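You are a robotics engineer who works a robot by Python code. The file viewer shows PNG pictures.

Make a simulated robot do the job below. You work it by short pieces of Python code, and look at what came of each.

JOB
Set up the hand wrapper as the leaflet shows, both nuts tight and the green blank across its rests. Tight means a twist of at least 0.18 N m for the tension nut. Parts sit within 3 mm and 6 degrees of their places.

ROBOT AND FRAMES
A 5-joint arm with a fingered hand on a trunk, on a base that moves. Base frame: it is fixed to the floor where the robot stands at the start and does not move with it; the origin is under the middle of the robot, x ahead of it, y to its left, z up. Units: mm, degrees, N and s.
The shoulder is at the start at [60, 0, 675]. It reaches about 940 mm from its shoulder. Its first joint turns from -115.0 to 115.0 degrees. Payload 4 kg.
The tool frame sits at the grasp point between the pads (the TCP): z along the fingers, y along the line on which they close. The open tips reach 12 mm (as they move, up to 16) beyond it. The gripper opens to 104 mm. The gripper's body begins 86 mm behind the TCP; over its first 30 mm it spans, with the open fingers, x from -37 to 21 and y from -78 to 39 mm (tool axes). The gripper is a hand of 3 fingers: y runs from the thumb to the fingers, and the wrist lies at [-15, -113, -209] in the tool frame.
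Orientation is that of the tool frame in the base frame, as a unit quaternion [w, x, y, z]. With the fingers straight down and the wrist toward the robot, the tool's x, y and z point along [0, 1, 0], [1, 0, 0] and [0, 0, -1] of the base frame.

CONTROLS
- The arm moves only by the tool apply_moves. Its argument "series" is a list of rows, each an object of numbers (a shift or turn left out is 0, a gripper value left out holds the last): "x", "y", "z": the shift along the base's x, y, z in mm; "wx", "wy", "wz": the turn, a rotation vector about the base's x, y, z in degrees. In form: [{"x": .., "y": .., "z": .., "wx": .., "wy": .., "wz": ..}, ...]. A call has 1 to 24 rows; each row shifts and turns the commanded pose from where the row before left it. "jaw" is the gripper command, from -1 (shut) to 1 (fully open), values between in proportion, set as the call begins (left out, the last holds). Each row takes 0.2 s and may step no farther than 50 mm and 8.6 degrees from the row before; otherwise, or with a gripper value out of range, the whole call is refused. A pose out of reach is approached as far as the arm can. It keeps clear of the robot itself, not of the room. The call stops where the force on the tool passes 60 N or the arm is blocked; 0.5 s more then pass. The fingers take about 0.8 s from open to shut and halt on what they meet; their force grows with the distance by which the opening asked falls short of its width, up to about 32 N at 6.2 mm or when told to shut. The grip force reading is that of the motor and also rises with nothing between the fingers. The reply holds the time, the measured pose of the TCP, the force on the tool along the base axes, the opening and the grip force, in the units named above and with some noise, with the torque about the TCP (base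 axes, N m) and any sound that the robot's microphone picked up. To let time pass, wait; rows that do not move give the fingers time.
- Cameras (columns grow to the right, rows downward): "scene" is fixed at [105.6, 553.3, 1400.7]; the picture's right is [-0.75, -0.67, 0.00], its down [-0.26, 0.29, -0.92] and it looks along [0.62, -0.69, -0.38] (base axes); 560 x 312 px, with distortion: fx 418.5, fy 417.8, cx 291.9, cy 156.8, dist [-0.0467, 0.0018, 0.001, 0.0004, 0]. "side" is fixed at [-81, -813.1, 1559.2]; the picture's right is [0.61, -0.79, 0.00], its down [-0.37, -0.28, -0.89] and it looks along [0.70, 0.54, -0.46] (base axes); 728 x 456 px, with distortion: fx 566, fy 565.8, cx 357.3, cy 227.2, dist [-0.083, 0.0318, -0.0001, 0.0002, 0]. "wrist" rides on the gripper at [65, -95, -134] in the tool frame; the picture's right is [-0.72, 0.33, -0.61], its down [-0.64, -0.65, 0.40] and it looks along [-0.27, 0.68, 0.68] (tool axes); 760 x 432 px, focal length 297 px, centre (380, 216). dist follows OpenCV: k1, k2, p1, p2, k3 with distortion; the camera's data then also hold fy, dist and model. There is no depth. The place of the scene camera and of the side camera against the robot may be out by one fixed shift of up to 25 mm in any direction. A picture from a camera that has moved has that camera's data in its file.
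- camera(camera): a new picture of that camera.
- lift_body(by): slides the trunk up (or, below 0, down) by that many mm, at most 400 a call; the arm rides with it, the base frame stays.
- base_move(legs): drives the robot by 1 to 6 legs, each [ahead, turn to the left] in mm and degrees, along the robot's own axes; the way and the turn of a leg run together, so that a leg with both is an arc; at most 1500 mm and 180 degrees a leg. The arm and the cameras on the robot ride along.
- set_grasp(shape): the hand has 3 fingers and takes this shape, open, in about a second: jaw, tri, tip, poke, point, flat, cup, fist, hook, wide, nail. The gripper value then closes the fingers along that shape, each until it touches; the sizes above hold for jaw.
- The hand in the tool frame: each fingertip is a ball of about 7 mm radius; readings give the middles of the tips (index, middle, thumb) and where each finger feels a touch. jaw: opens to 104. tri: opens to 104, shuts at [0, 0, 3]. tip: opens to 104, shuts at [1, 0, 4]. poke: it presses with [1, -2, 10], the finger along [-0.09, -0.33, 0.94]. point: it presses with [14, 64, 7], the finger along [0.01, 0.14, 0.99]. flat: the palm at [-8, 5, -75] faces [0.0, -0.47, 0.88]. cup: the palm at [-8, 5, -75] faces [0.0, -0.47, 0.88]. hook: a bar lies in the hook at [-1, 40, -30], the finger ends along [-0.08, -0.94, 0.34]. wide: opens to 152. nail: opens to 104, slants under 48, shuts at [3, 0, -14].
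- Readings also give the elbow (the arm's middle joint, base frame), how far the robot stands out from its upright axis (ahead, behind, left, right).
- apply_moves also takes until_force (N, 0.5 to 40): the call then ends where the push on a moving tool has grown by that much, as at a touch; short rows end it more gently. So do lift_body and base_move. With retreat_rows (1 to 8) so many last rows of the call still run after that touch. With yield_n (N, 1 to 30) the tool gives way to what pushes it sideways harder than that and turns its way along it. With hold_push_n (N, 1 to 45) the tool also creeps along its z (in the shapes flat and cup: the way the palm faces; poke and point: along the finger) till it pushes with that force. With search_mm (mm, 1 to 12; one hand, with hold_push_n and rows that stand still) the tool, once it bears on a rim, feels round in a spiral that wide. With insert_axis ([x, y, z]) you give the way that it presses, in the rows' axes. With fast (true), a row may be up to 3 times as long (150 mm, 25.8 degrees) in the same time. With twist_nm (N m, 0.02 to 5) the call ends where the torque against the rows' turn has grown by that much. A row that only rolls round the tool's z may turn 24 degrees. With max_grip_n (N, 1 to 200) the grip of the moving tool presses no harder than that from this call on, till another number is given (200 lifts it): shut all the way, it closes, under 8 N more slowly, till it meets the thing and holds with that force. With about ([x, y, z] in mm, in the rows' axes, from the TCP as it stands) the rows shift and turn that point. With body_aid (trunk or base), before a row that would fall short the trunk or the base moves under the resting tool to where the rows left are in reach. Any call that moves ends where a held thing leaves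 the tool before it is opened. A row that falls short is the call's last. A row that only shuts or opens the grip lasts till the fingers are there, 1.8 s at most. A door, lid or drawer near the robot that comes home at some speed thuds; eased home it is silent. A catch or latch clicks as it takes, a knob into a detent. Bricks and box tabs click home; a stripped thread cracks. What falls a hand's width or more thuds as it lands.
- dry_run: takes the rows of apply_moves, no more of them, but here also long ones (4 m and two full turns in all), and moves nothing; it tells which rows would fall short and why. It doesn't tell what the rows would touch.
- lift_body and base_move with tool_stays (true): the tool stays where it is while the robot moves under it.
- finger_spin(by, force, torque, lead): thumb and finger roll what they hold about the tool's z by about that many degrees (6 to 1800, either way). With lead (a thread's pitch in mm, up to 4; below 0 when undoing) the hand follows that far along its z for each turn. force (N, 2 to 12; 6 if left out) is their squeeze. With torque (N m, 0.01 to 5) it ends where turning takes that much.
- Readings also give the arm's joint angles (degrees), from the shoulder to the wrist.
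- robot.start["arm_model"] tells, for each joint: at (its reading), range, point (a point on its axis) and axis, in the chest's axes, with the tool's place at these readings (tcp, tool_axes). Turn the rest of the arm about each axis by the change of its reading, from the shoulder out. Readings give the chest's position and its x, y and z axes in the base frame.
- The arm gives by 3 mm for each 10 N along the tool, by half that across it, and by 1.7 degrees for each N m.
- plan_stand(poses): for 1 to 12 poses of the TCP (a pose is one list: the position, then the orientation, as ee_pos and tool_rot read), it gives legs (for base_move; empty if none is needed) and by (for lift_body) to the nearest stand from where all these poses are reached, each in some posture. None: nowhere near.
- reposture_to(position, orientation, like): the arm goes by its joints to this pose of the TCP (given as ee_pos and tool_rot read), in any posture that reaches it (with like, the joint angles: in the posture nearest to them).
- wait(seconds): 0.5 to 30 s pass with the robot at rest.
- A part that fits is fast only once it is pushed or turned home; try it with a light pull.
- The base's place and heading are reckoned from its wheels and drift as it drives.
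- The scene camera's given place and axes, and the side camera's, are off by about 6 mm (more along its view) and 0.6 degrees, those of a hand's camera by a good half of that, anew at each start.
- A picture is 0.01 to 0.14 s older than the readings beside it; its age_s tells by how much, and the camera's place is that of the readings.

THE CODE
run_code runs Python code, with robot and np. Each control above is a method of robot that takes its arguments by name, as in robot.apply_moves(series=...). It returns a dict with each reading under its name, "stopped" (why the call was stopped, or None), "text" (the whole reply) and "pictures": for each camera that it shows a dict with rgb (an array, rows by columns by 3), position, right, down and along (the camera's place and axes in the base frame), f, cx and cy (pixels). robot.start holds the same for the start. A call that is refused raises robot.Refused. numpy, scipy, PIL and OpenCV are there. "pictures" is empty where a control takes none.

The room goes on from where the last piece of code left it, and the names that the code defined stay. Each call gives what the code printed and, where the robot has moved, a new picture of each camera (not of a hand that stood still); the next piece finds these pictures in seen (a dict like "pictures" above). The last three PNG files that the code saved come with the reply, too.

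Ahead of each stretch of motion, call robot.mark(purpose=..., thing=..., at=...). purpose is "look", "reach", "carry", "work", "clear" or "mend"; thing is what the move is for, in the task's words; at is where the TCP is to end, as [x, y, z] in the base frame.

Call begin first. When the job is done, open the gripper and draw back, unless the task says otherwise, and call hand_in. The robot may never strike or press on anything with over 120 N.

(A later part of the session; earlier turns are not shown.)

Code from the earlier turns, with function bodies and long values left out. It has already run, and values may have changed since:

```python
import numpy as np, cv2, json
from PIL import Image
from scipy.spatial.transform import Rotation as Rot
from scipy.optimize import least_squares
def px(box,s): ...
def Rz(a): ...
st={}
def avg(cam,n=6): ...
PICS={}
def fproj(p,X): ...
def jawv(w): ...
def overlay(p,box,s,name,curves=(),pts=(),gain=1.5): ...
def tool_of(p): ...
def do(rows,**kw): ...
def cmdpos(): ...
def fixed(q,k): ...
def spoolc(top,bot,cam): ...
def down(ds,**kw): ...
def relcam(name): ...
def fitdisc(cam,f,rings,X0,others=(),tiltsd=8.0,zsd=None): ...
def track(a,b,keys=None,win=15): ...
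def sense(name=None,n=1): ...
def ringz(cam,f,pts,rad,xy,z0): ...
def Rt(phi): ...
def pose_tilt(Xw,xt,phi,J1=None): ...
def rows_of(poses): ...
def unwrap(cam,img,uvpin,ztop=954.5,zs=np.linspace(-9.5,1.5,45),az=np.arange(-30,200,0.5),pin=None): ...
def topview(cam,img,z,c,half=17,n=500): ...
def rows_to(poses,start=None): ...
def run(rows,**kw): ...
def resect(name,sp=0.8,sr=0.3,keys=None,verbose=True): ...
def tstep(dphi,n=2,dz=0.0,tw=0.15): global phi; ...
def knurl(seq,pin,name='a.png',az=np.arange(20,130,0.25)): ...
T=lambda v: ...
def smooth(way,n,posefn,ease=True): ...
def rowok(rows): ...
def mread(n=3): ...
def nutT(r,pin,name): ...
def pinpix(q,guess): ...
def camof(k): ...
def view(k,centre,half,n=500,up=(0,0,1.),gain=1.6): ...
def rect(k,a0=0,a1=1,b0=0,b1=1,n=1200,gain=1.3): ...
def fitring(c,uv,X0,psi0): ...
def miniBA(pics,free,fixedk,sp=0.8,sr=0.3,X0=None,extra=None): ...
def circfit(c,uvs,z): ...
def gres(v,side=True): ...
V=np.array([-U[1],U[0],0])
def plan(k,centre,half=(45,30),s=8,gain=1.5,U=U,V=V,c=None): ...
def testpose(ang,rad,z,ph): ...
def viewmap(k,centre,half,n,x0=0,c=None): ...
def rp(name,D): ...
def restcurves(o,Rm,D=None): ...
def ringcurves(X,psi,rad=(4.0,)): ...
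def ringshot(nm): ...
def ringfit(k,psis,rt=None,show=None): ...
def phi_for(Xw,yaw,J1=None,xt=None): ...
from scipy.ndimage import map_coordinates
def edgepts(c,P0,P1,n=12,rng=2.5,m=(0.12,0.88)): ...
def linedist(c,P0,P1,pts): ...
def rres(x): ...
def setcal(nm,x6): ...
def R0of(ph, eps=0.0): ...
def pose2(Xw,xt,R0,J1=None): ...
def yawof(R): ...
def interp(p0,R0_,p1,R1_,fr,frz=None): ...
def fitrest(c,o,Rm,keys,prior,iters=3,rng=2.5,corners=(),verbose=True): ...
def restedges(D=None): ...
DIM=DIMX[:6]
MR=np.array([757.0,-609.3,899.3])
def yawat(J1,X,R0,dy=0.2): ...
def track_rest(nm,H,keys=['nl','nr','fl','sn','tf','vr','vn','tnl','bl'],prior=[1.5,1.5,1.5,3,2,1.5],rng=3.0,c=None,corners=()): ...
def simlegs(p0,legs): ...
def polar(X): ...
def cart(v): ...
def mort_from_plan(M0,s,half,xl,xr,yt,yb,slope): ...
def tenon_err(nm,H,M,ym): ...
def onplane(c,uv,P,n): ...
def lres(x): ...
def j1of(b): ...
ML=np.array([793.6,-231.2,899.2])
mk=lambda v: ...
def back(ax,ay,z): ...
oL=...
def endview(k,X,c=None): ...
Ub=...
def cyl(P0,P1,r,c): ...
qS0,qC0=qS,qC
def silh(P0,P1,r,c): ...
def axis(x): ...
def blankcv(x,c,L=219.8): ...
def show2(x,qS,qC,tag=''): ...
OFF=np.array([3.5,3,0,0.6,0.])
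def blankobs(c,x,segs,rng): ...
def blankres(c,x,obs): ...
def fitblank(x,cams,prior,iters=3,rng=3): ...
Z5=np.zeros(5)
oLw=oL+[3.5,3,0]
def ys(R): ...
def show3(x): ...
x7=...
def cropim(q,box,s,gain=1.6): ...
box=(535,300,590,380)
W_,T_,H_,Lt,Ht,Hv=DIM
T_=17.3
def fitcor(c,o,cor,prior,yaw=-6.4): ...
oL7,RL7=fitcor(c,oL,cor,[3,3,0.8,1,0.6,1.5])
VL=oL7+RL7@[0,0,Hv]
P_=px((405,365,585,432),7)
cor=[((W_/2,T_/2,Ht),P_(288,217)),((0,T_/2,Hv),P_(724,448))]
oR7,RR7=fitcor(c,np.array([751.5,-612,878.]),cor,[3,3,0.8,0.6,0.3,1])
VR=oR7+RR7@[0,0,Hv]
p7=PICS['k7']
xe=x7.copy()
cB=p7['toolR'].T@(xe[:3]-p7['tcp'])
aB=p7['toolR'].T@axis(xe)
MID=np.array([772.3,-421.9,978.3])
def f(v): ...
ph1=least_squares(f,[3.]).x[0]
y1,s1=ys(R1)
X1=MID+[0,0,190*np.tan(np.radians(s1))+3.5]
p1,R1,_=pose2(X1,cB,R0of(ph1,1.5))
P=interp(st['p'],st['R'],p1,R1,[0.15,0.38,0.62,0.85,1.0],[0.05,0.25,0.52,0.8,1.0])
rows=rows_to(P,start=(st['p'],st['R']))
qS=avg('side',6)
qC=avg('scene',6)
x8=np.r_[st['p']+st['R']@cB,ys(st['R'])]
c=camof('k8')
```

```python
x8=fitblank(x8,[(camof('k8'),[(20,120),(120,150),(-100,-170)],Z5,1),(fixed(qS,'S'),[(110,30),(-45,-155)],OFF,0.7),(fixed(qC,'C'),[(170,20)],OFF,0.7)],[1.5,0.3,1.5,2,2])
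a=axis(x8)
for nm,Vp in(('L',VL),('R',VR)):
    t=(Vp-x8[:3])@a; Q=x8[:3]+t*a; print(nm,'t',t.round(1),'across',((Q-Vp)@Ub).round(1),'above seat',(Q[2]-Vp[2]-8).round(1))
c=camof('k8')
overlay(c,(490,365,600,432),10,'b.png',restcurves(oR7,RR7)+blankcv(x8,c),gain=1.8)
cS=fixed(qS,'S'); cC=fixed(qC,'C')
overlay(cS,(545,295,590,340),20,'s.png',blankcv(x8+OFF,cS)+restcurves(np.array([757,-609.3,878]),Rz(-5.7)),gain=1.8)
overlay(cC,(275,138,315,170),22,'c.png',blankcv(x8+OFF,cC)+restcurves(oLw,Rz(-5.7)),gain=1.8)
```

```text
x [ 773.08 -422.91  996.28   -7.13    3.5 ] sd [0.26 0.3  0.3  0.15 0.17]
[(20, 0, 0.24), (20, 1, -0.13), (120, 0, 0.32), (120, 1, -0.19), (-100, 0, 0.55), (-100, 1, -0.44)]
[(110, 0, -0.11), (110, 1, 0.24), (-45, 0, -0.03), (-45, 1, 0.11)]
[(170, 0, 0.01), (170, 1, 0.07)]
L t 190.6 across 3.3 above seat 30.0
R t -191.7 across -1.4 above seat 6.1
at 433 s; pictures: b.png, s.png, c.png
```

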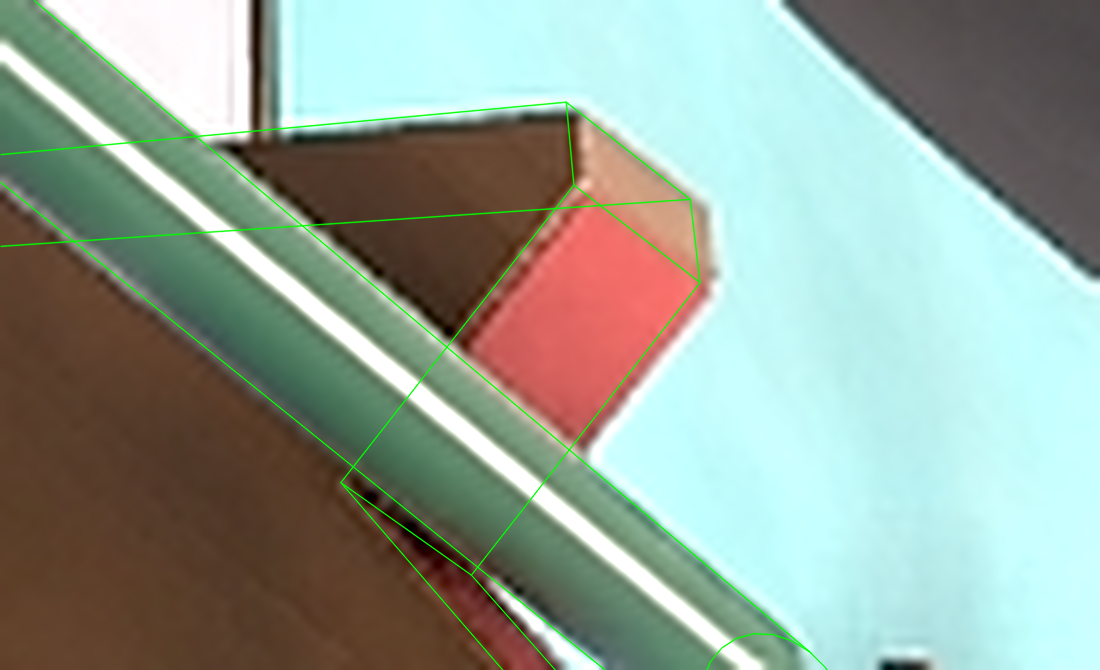

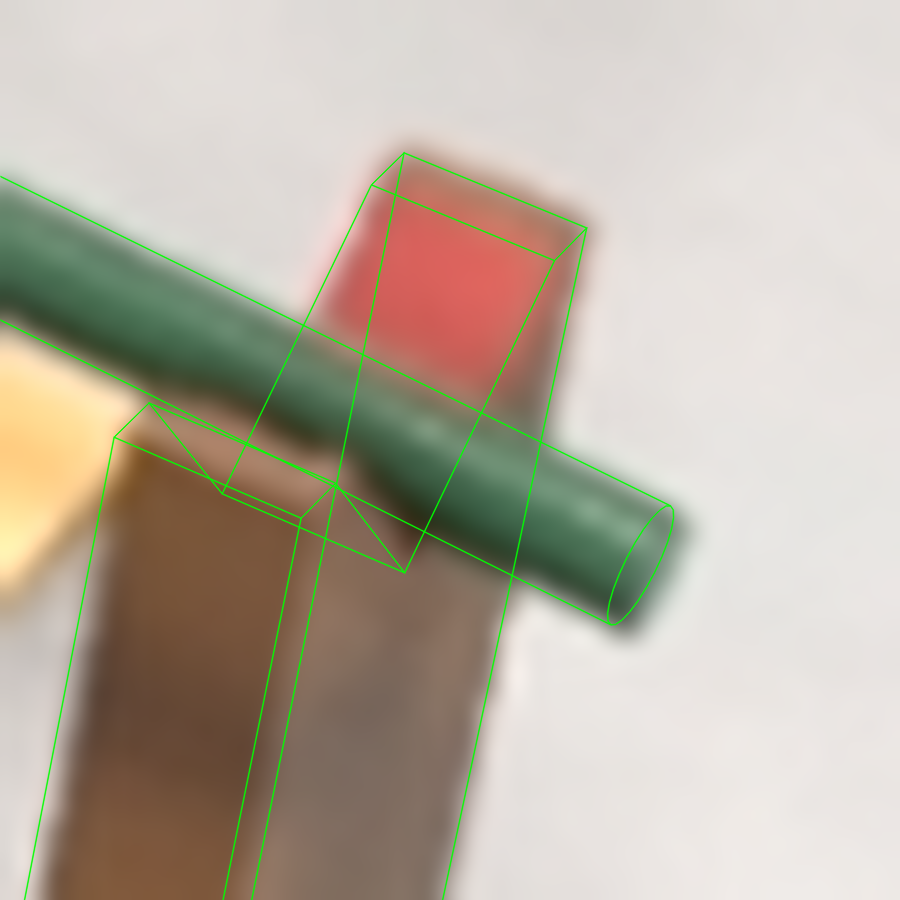

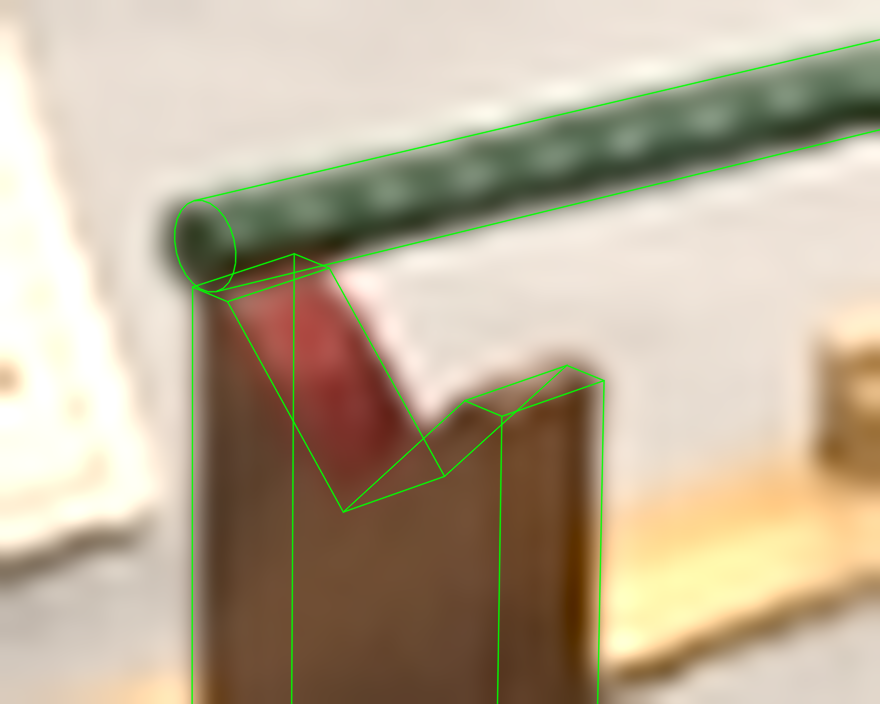

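```python
d=np.array([-0.8,0.5,-17.6])
fr=np.diff([0,0.2,0.42,0.62,0.78,0.9,1.0])
rows=[{'x':float(d[0]*f),'y':float(d[1]*f),'z':float(d[2]*f)} for f in fr]
r=run(rows,until_force=2.5)
print(r['stopped'])
p=sense('k9',4); qS=avg('side',8); qC=avg('scene',8)
x9=np.r_[st['p']+st['R']@cB,-6.5,0.2]; print('pred',x9)
x9=fitblank(x9,[(camof('k9'),[(20,120),(120,150),(-100,-170)],Z5,1),(fixed(qS,'S'),[(110,30),(-45,-155)],OFF,0.7),(fixed(qC,'C'),[(150,20)],OFF,0.7)],[1.5,0.3,1.5,2,2])
a=axis(x9)
for nm,Vp in(('L',VL),('R',VR)):
    t=(Vp-x9[:3])@a; Q=x9[:3]+t*a; print(nm,'t',t.round(1),'across',((Q-Vp)@Ub).round(1),'above seat',(Q[2]-Vp[2]-8).round(1))
c=camof('k9'); overlay(c,(0,0,760,432),2,'w.png',blankcv(x9,c)+restcurves(oL7,RL7)+restcurves(oR7,RR7),gain=1.3)
show3(None)
```

```text
t: 434.4 | ee_pos: [774.1, -420.6, 983.8] | tool_rot: [-0.005, 0.75, 0.661, 0.026] | ft_force: [-0.2, 0.5, 1.6] | moment: [-0.02, -0.04, 0.04] | grip_width: 5.5 | finger_force: 8.9 | fingertips: [[6.0, 9.0, 4.3], [-11.3, 8.8, 4.3], [0.1, -12.9, 3.3]] | touch: [[6.3, 3.8, 4.8], [-11.0, 3.3, 3.6], [0.3, -7.2, 2.0]] | joint angles: [-81.1, 11.2, 0.0, 84.0, 0.0, 46.2, 4.2] | stopped in row 6: the force on the tool changed by as much as was asked; the commanded pose now lies on the row's line, as far along as the tool got
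tcp [ 774.04 -420.66  984.46]
stopped in row 6: the force on the tool changed by as much as was asked; the commanded pose now lies on the row's line, as far along as the tool got
pred [ 772.31 -421.55  982.05   -6.5     0.2 ]
x [ 772.83 -421.56  981.19   -6.91   -0.13] sd [0.26 0.3  0.31 0.15 0.19]
[(20, 0, 0.29), (20, 1, -0.21), (120, 0, 0.29), (120, 1, -0.26), (-100, 0, 0.58), (-100, 1, -0.6)]
[(110, 0, -0.06), (110, 1, 0.32), (-45, 0, -0.05), (-45, 1, 0.23)]
[(150, 0, 0.02), (150, 1, 0.04)]
L t 191.3 across 2.2 above seat 2.9
R t -191.8 across -1.1 above seat 3.1
at 434 s; pictures: scene, wrist, side, w.png, s.png, c.png
```

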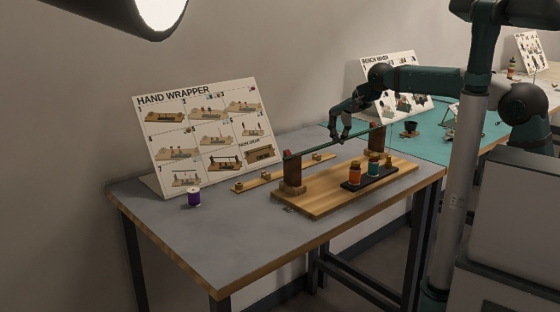

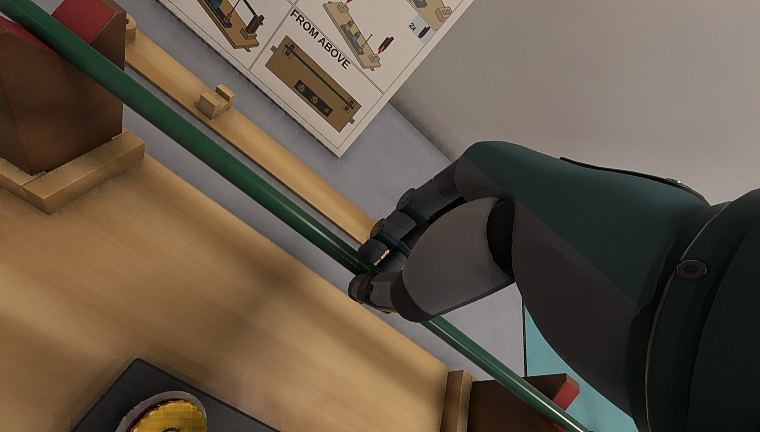

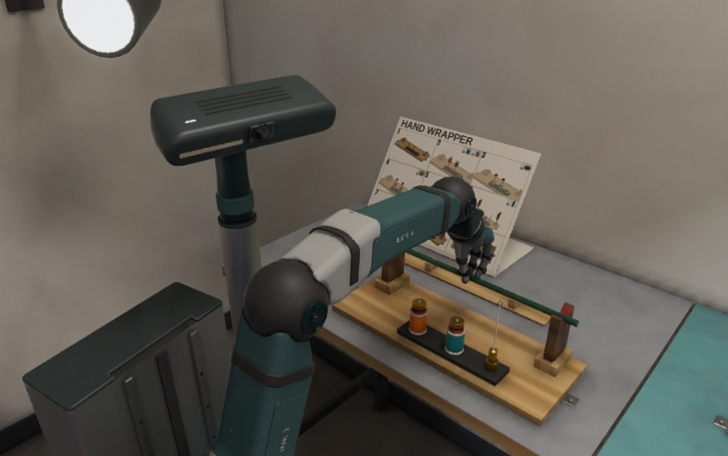

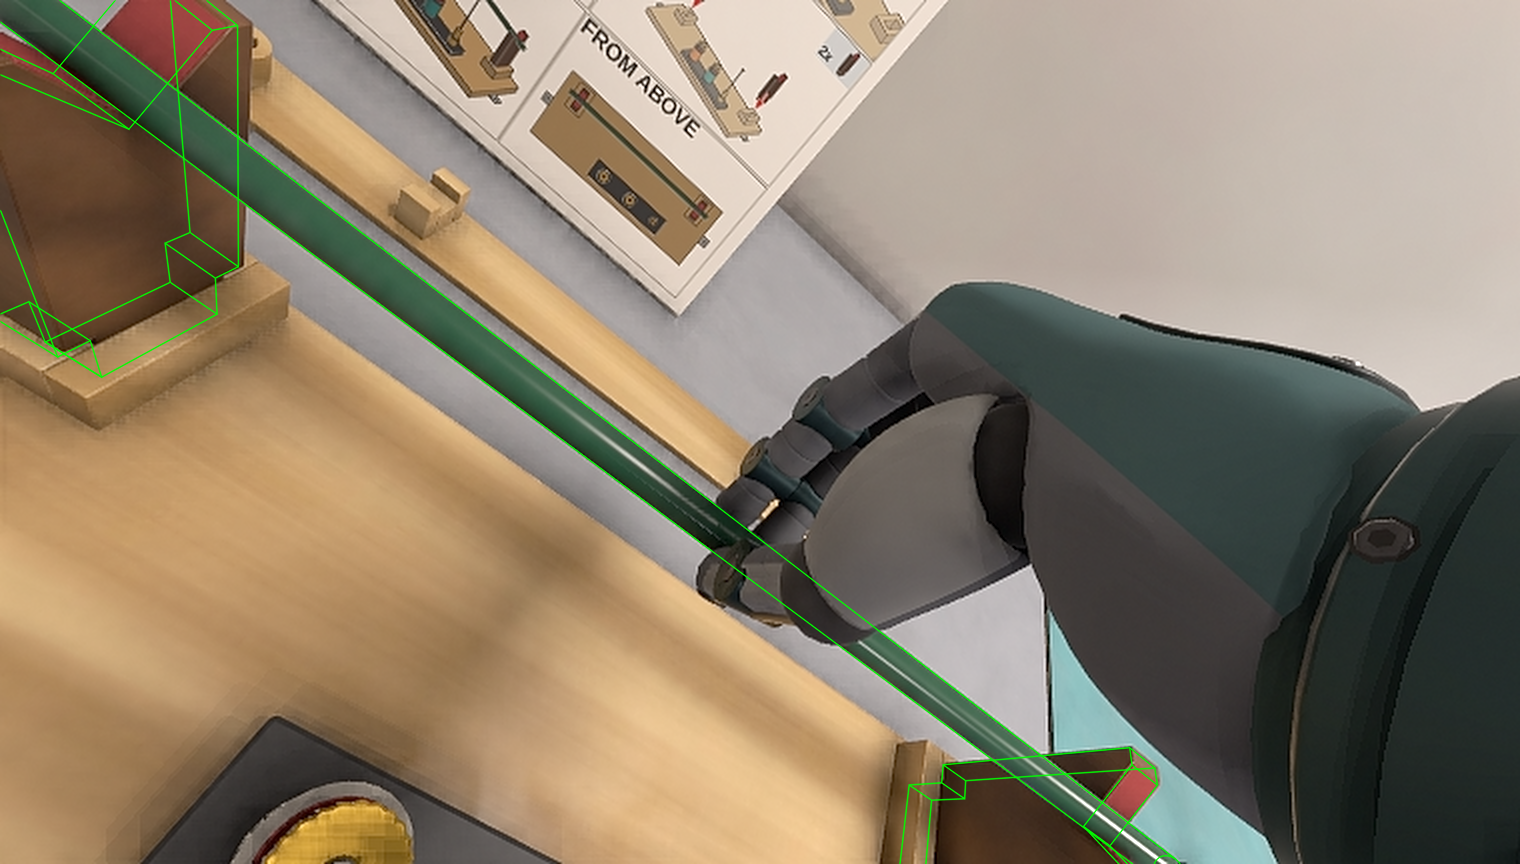

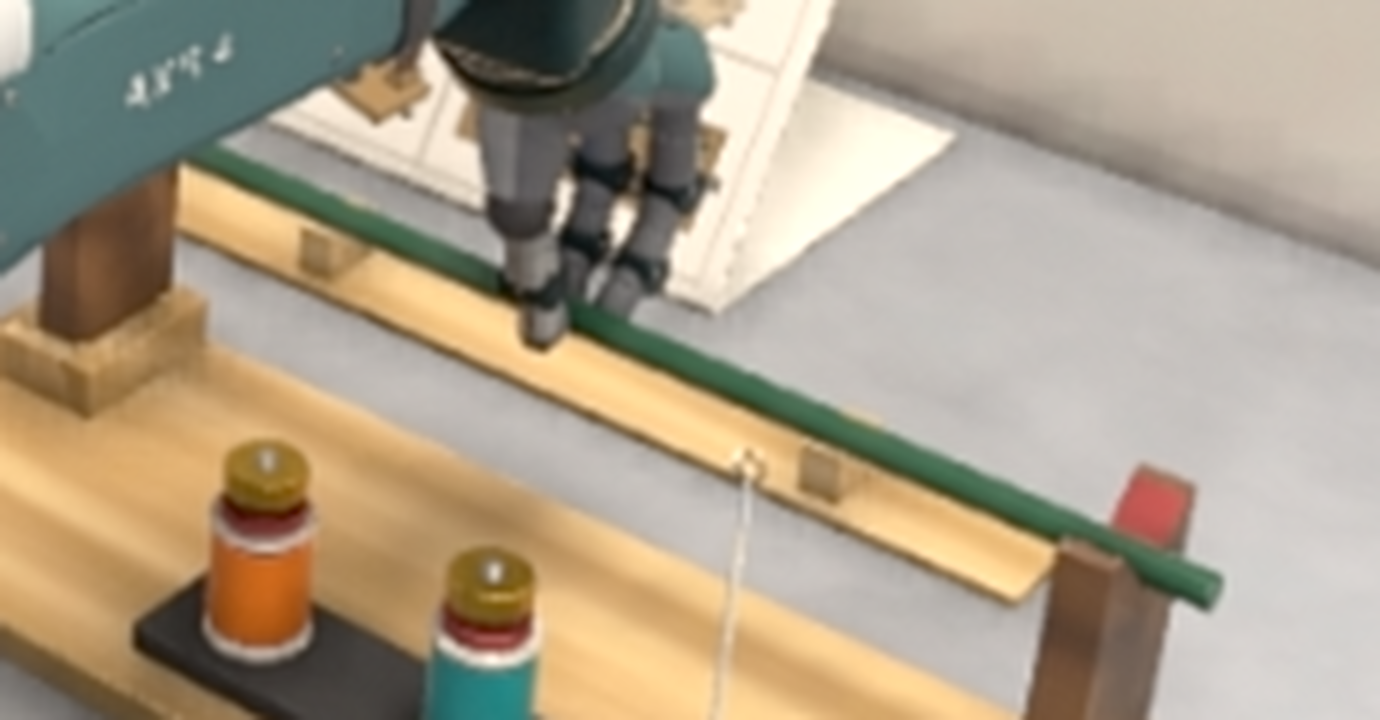

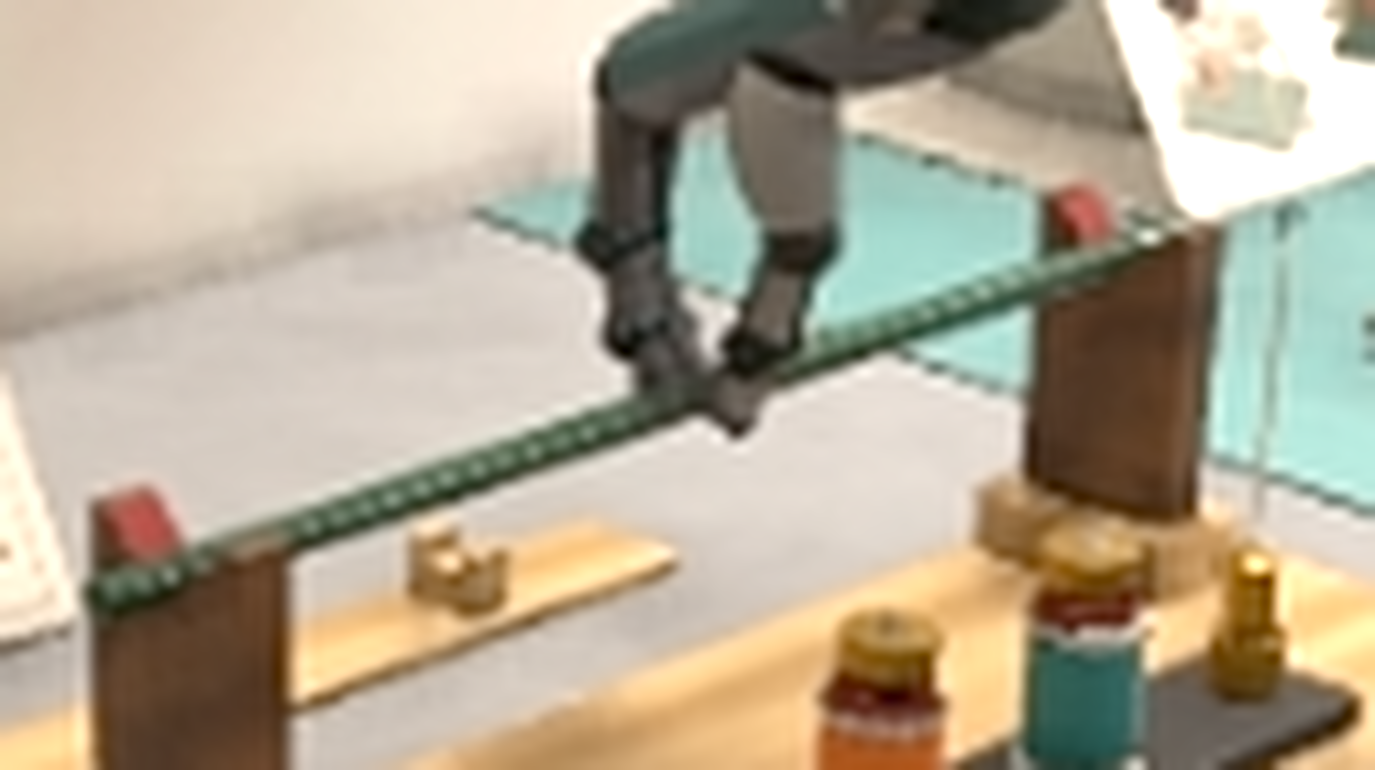

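```python
c=camof('k9')
overlay(c,(0,0,170,225),5,'a.png',restcurves(oL7,RL7),gain=1.9)
overlay(camof('k8'),(0,0,170,235),5,'b.png',restcurves(oL7,RL7),gain=1.9)
box=(275,140,315,200)
Image.fromarray(np.hstack([cropim(qC0,box,14),cropim(qC,box,14)])).save('c.png')
```

```text
at 434 s; pictures: a.png, b.png, c.png
```

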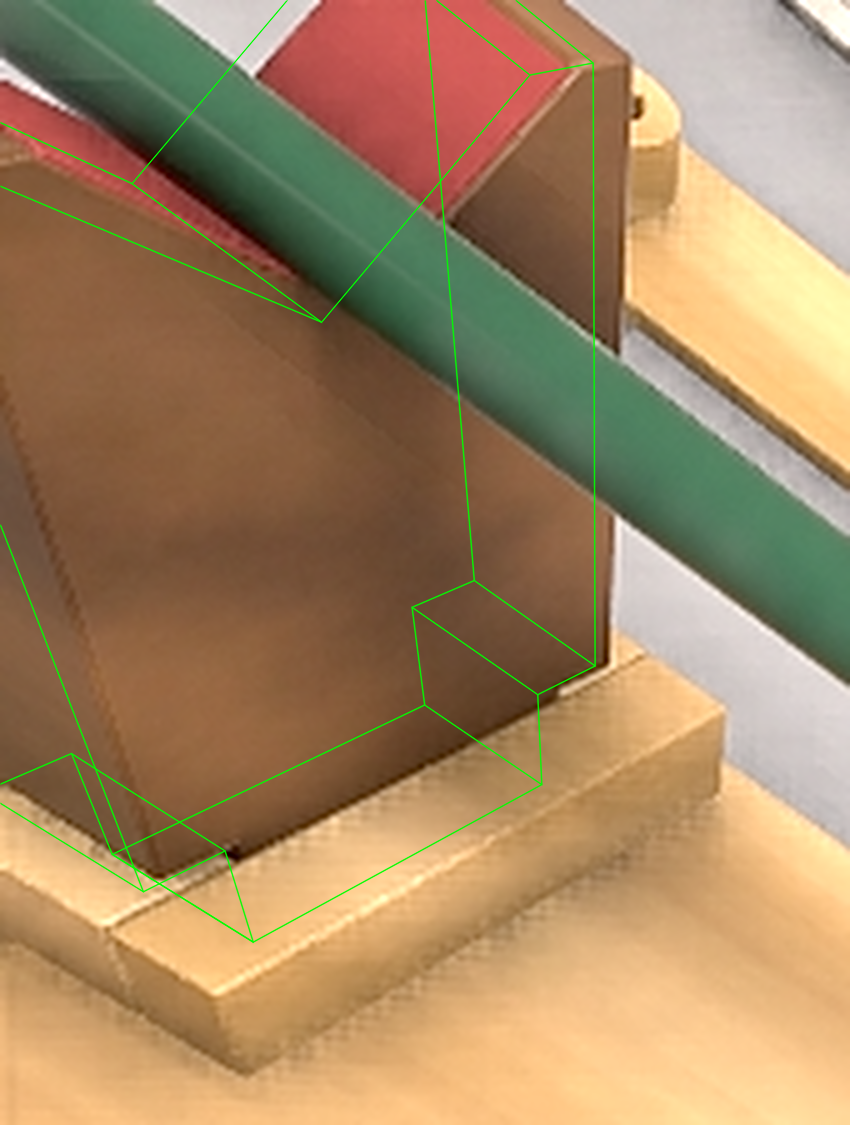

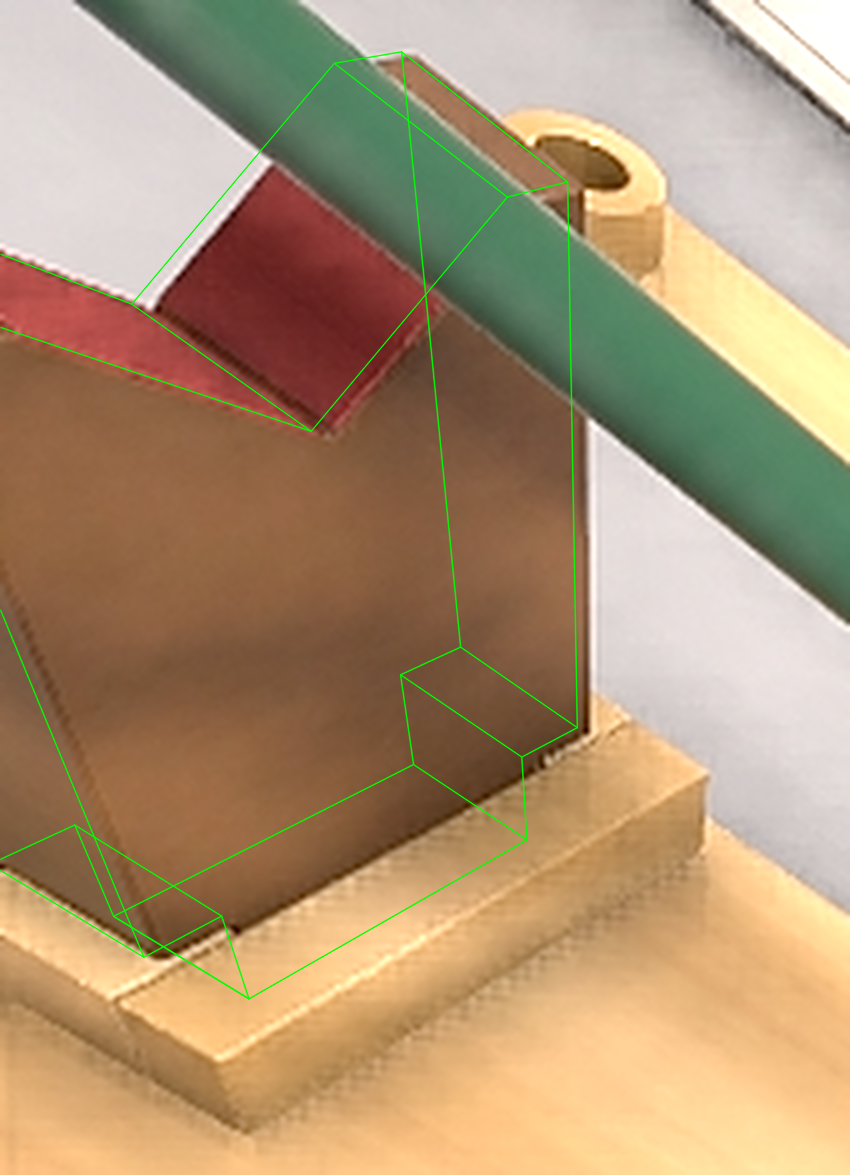

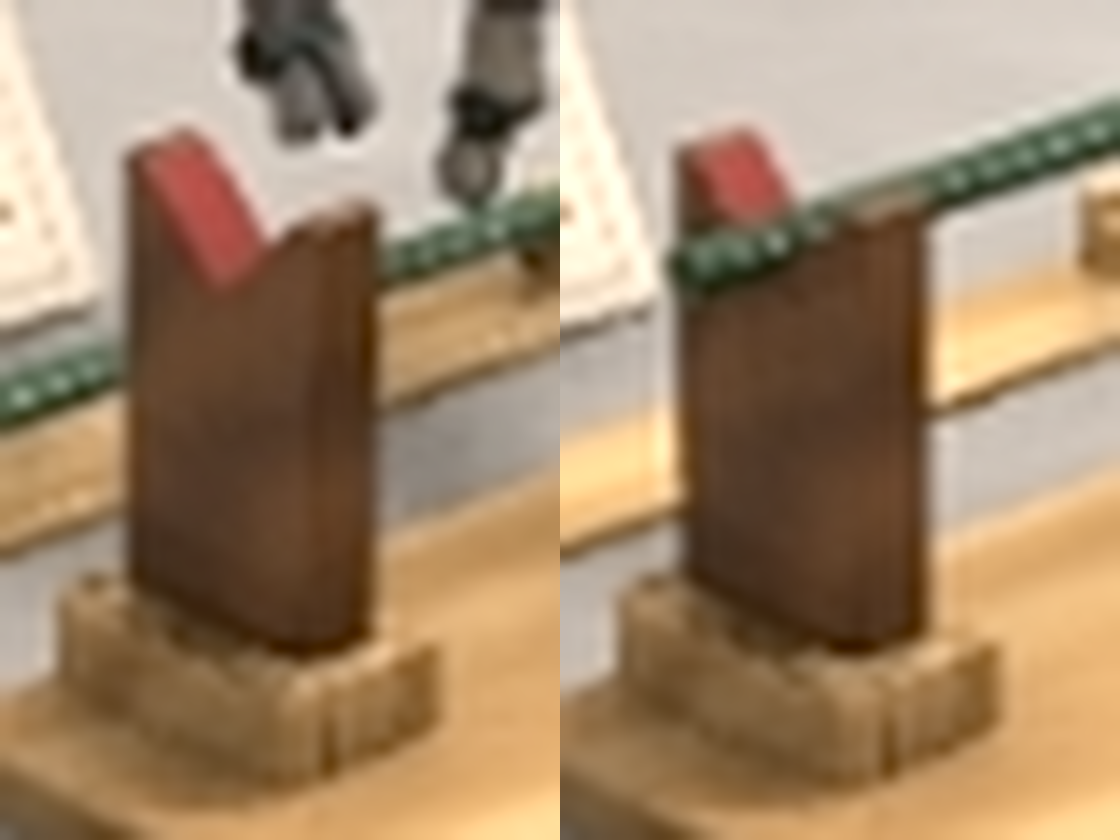

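```python
def prof(c,pts):
    uv=fproj(c,pts); return np.stack([map_coordinates(c['f32'][...,k],[uv[...,1],uv[...,0]],order=3,mode='nearest') for k in range(3)],-1)
def overhang(c,o,xw,sgn,zs=(30,70),verbose=True,yaw=-5.7,show=True):
    # rest's vertical axis from its two silhouette edges
    Rm=Rz(yaw); u,v=Rm[:,0],Rm[:,1]; cam=np.array(c['position']); w=o-cam; w[2]=0; w/=np.linalg.norm(w); side=np.array([w[1],-w[0],0])
    cs=[a_*u+b_*v for a_ in(-28.03,28.03) for b_ in(-8.65,8.65)]; e=max(cs,key=lambda q:q@side); res=[]
    for q in (e,-e):
        P0,P1=o+q+[0,0,zs[0]],o+q+[0,0,zs[1]]; pts=edgepts(c,P0,P1,n=16,rng=1.6)
        dd=np.median(linedist(c,P0,P1,pts)); k=np.median(linedist(c,P0,P1,fproj(c,np.array([P0+v,P1+v])))); res.append(dd/k)
    a=axis(xw); t0=(o-xw[:3])@a
    acr=(xw[:3]+t0*a-o)@u
    if verbose: print('rest edges shift along v',np.round(res,2),'blank across',round(acr,2))
    ts=np.arange(200,236,0.25)*sgn; n=np.cross(a,xw[:3]+sgn*220*a-cam); n/=np.linalg.norm(n)
    pr=np.mean([prof(c,xw[:3]+ts[:,None]*a+k*n) for k in(-1.5,0,1.5)],0).mean(1)
    return np.mean(res),t0,ts,pr
cS=fixed(qS,'S')
oRw=np.array([757,-609.3,878.])
xw=x9+OFF
sh,t0,ts,pr=overhang(cS,oRw,xw,-1,zs=(35,85))
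print(t0,sh); print(np.c_[ts,pr][40:120:3].round(1).tolist())
overlay(cS,(545,295,590,340),20,'s.png',blankcv(xw,cS)+restcurves(oRw+sh*V,Rz(-5.7)),gain=1.5)
c=camof('k9'); overlay(c,(500,365,610,432),10,'b.png',restcurves(oR7,RR7)+blankcv(x9,c),gain=1.8)
```

```text
rest edges shift along v [-0.2  -0.73] blank across -1.74
-191.48671518041797 -0.46365919125219657
[[-210.0, 38.9], [-210.8, 39.0], [-211.5, 39.0], [-212.2, 39.0], [-213.0, 39.1], [-213.8, 39.5], [-214.5, 40.3], [-215.2, 41.3], [-216.0, 41.9], [-216.8, 42.0], [-217.5, 42.6], [-218.2, 45.4], [-219.0, 50.4], [-219.8, 54.8], [-220.5, 56.5], [-221.2, 58.1], [-222.0, 65.3], [-222.8, 80.7], [-223.5, 100.4], [-224.2, 116.7], [-225.0, 124.6], [-225.8, 125.5], [-226.5, 124.2], [-227.2, 123.2], [-228.0, 122.8], [-228.8, 122.9], [-229.5, 122.9]]
at 434 s; pictures: s.png, b.png
```

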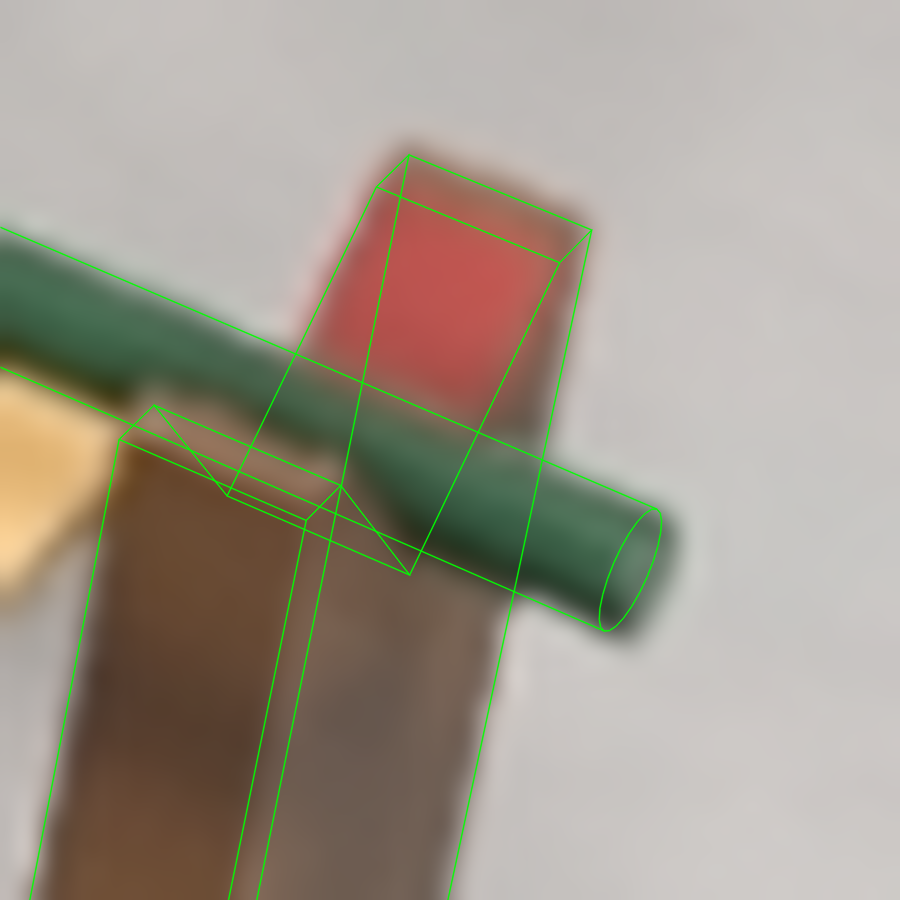

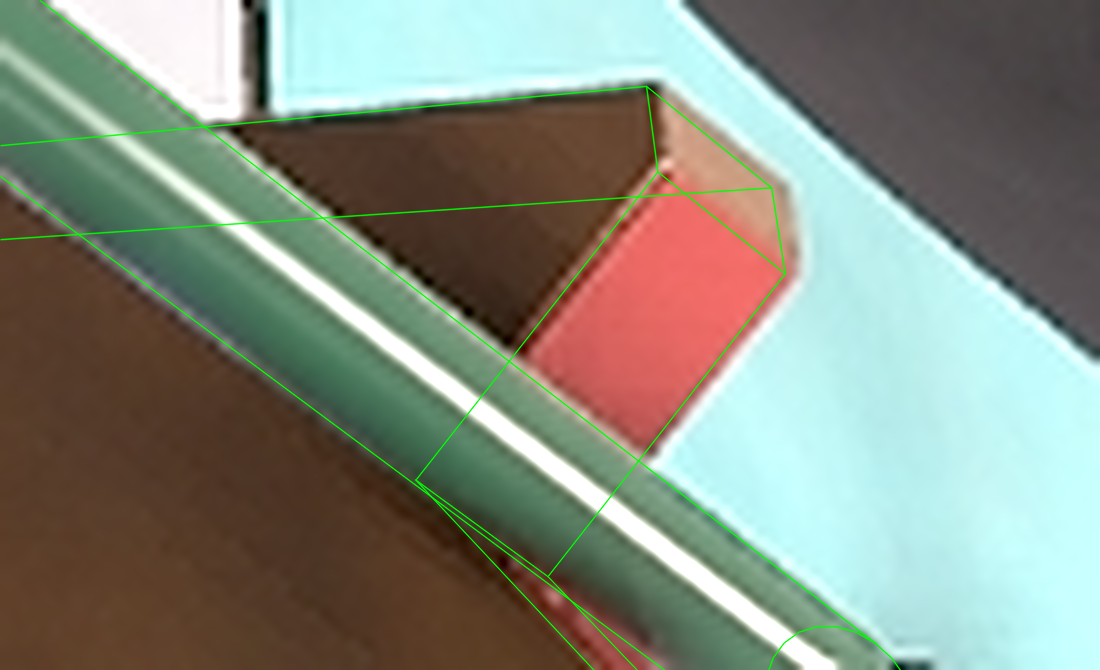

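```python
robot.mark(purpose='clear',thing='green blank',at=[700.,-415.,1130.])
r=do([{'z':0},{'z':0},{'z':0}],jaw=jawv(40))
p=sense('k10',4); qS=avg('side',8); qC=avg('scene',8)
c=camof('k10')
overlay(c,(0,0,170,225),5,'a.png',restcurves(oL7,RL7),gain=1.9)
box=(275,140,315,200)
Image.fromarray(np.hstack([cropim(qC0,box,14),cropim(qC,box,14)])).save('c.png')
box=(535,295,595,380)
Image.fromarray(np.hstack([cropim(qS0,box,9),cropim(qS,box,9)])).save('s.png')
```

```text
t: 436.0 | ee_pos: [774.3, -420.6, 983.8] | tool_rot: [-0.007, 0.752, 0.659, 0.026] | ft_force: [0.0, 0.2, 0.8] | mean force: [-0.05, 0.17, 0.29] | moment: [0.0, 0.0, 0.02] | grip_width: 40.1 | finger_force: 0.1 | fingertips: [[5.7, 26.9, 4.0], [-10.9, 26.4, 3.9], [-0.1, -27.8, 2.4]] | joint angles: [-81.1, 11.2, 0.0, 84.0, 0.0, 46.3, 4.5]
tcp [ 774.22 -420.69  984.42]
at 436 s; pictures: scene, wrist, side, a.png, c.png, s.png
```

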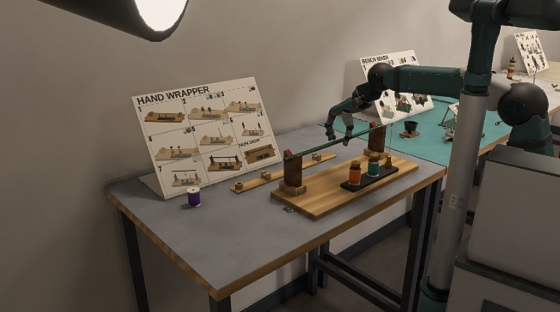

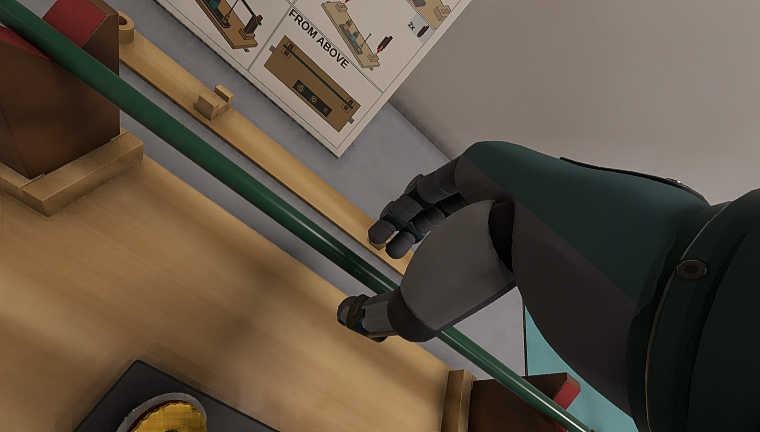

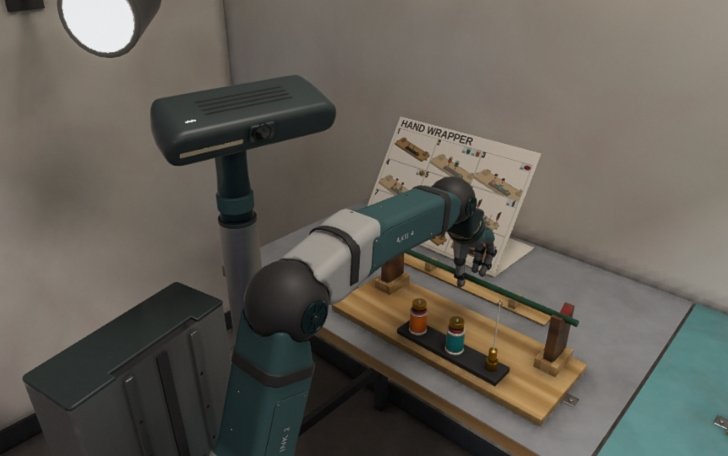

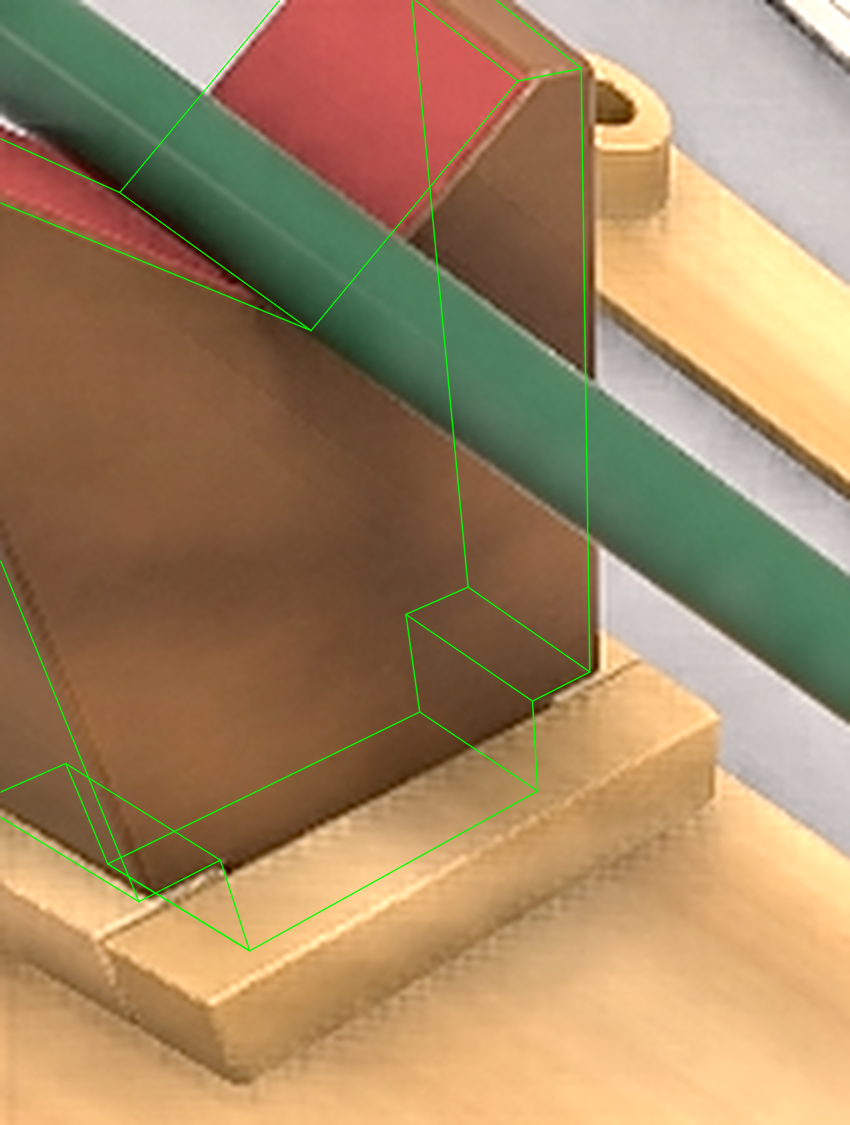

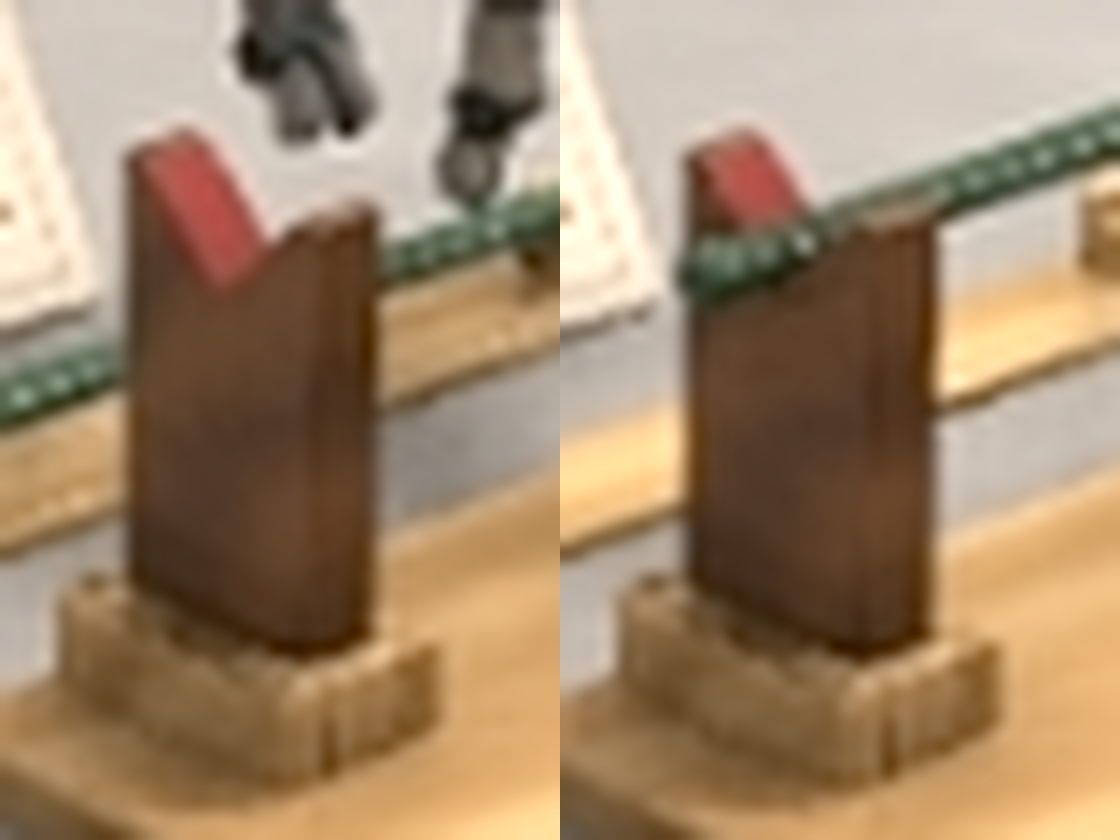

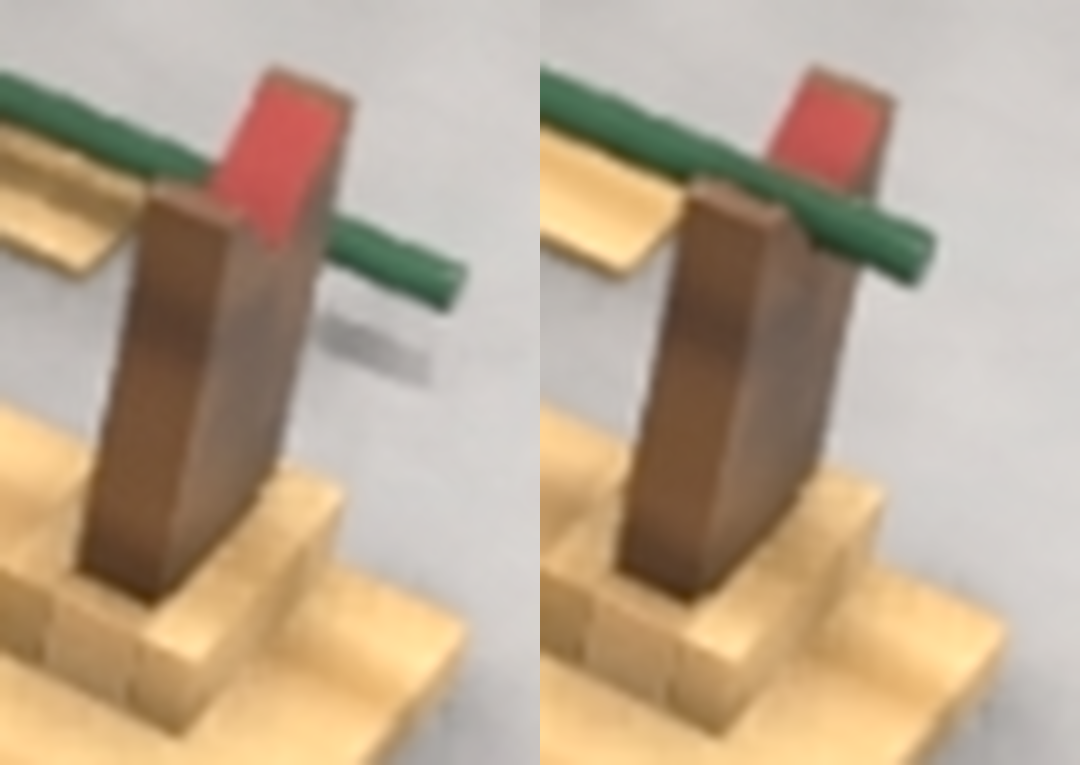

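```python
X0=st['p']+st['R']@cB
way=[np.r_[X0,ph1],np.r_[X0+[0,0,30],ph1],[766,-421,1075,1.5],[735,-420,1140,0]]
P=smooth(way,9,lambda w:pose2(w[:3],cB,R0of(w[3],1.5)))
rows=rows_to(P,start=(st['p'],st['R'])); rowok(rows); print([np.round([q['x'],q['y'],q['z']],1).tolist() for q in rows[:3]])
robot.mark(purpose='clear',thing='green blank',at=[float(v) for v in P[-1][0]])
r=run(rows,jaw=1)
p=sense('k11',5); qS=avg('side',8); qC=avg('scene',8)
Image.fromarray(cropim(qS,(320,205,620,430),5,1.4)).save('s.png')
Image.fromarray(cropim(qC,(170,95,440,235),5,1.4)).save('c.png')
Image.fromarray(cropim(p,(0,0,760,432),2,1.4)).save('w.png')
```

```text
n 9 max step 22.1 mm 1.0 deg
[[-0.0, -0.0, 12.9], [-0.0, 0.0, 17.5], [-0.8, 0.1, 20.3]]
t: 438.3 | ee_pos: [736.6, -418.3, 1140.6] | tool_rot: [0.008, 0.731, 0.682, 0.008] | ft_force: [-0.5, 0.0, -0.4] | moment: [0.0, 0.02, 0.04] | grip_width: 98.1 | finger_force: 0.0 | fingertips: [[6.0, 58.9, 2.9], [-10.8, 59.3, 3.7], [0.0, -59.1, 0.8]] | joint angles: [-81.2, 12.0, 0.0, 56.5, 0.0, 73.0, 0.2]
tcp [ 736.17 -419.14 1140.6 ]
at 438 s; pictures: scene, wrist, side, s.png, c.png, w.png
```

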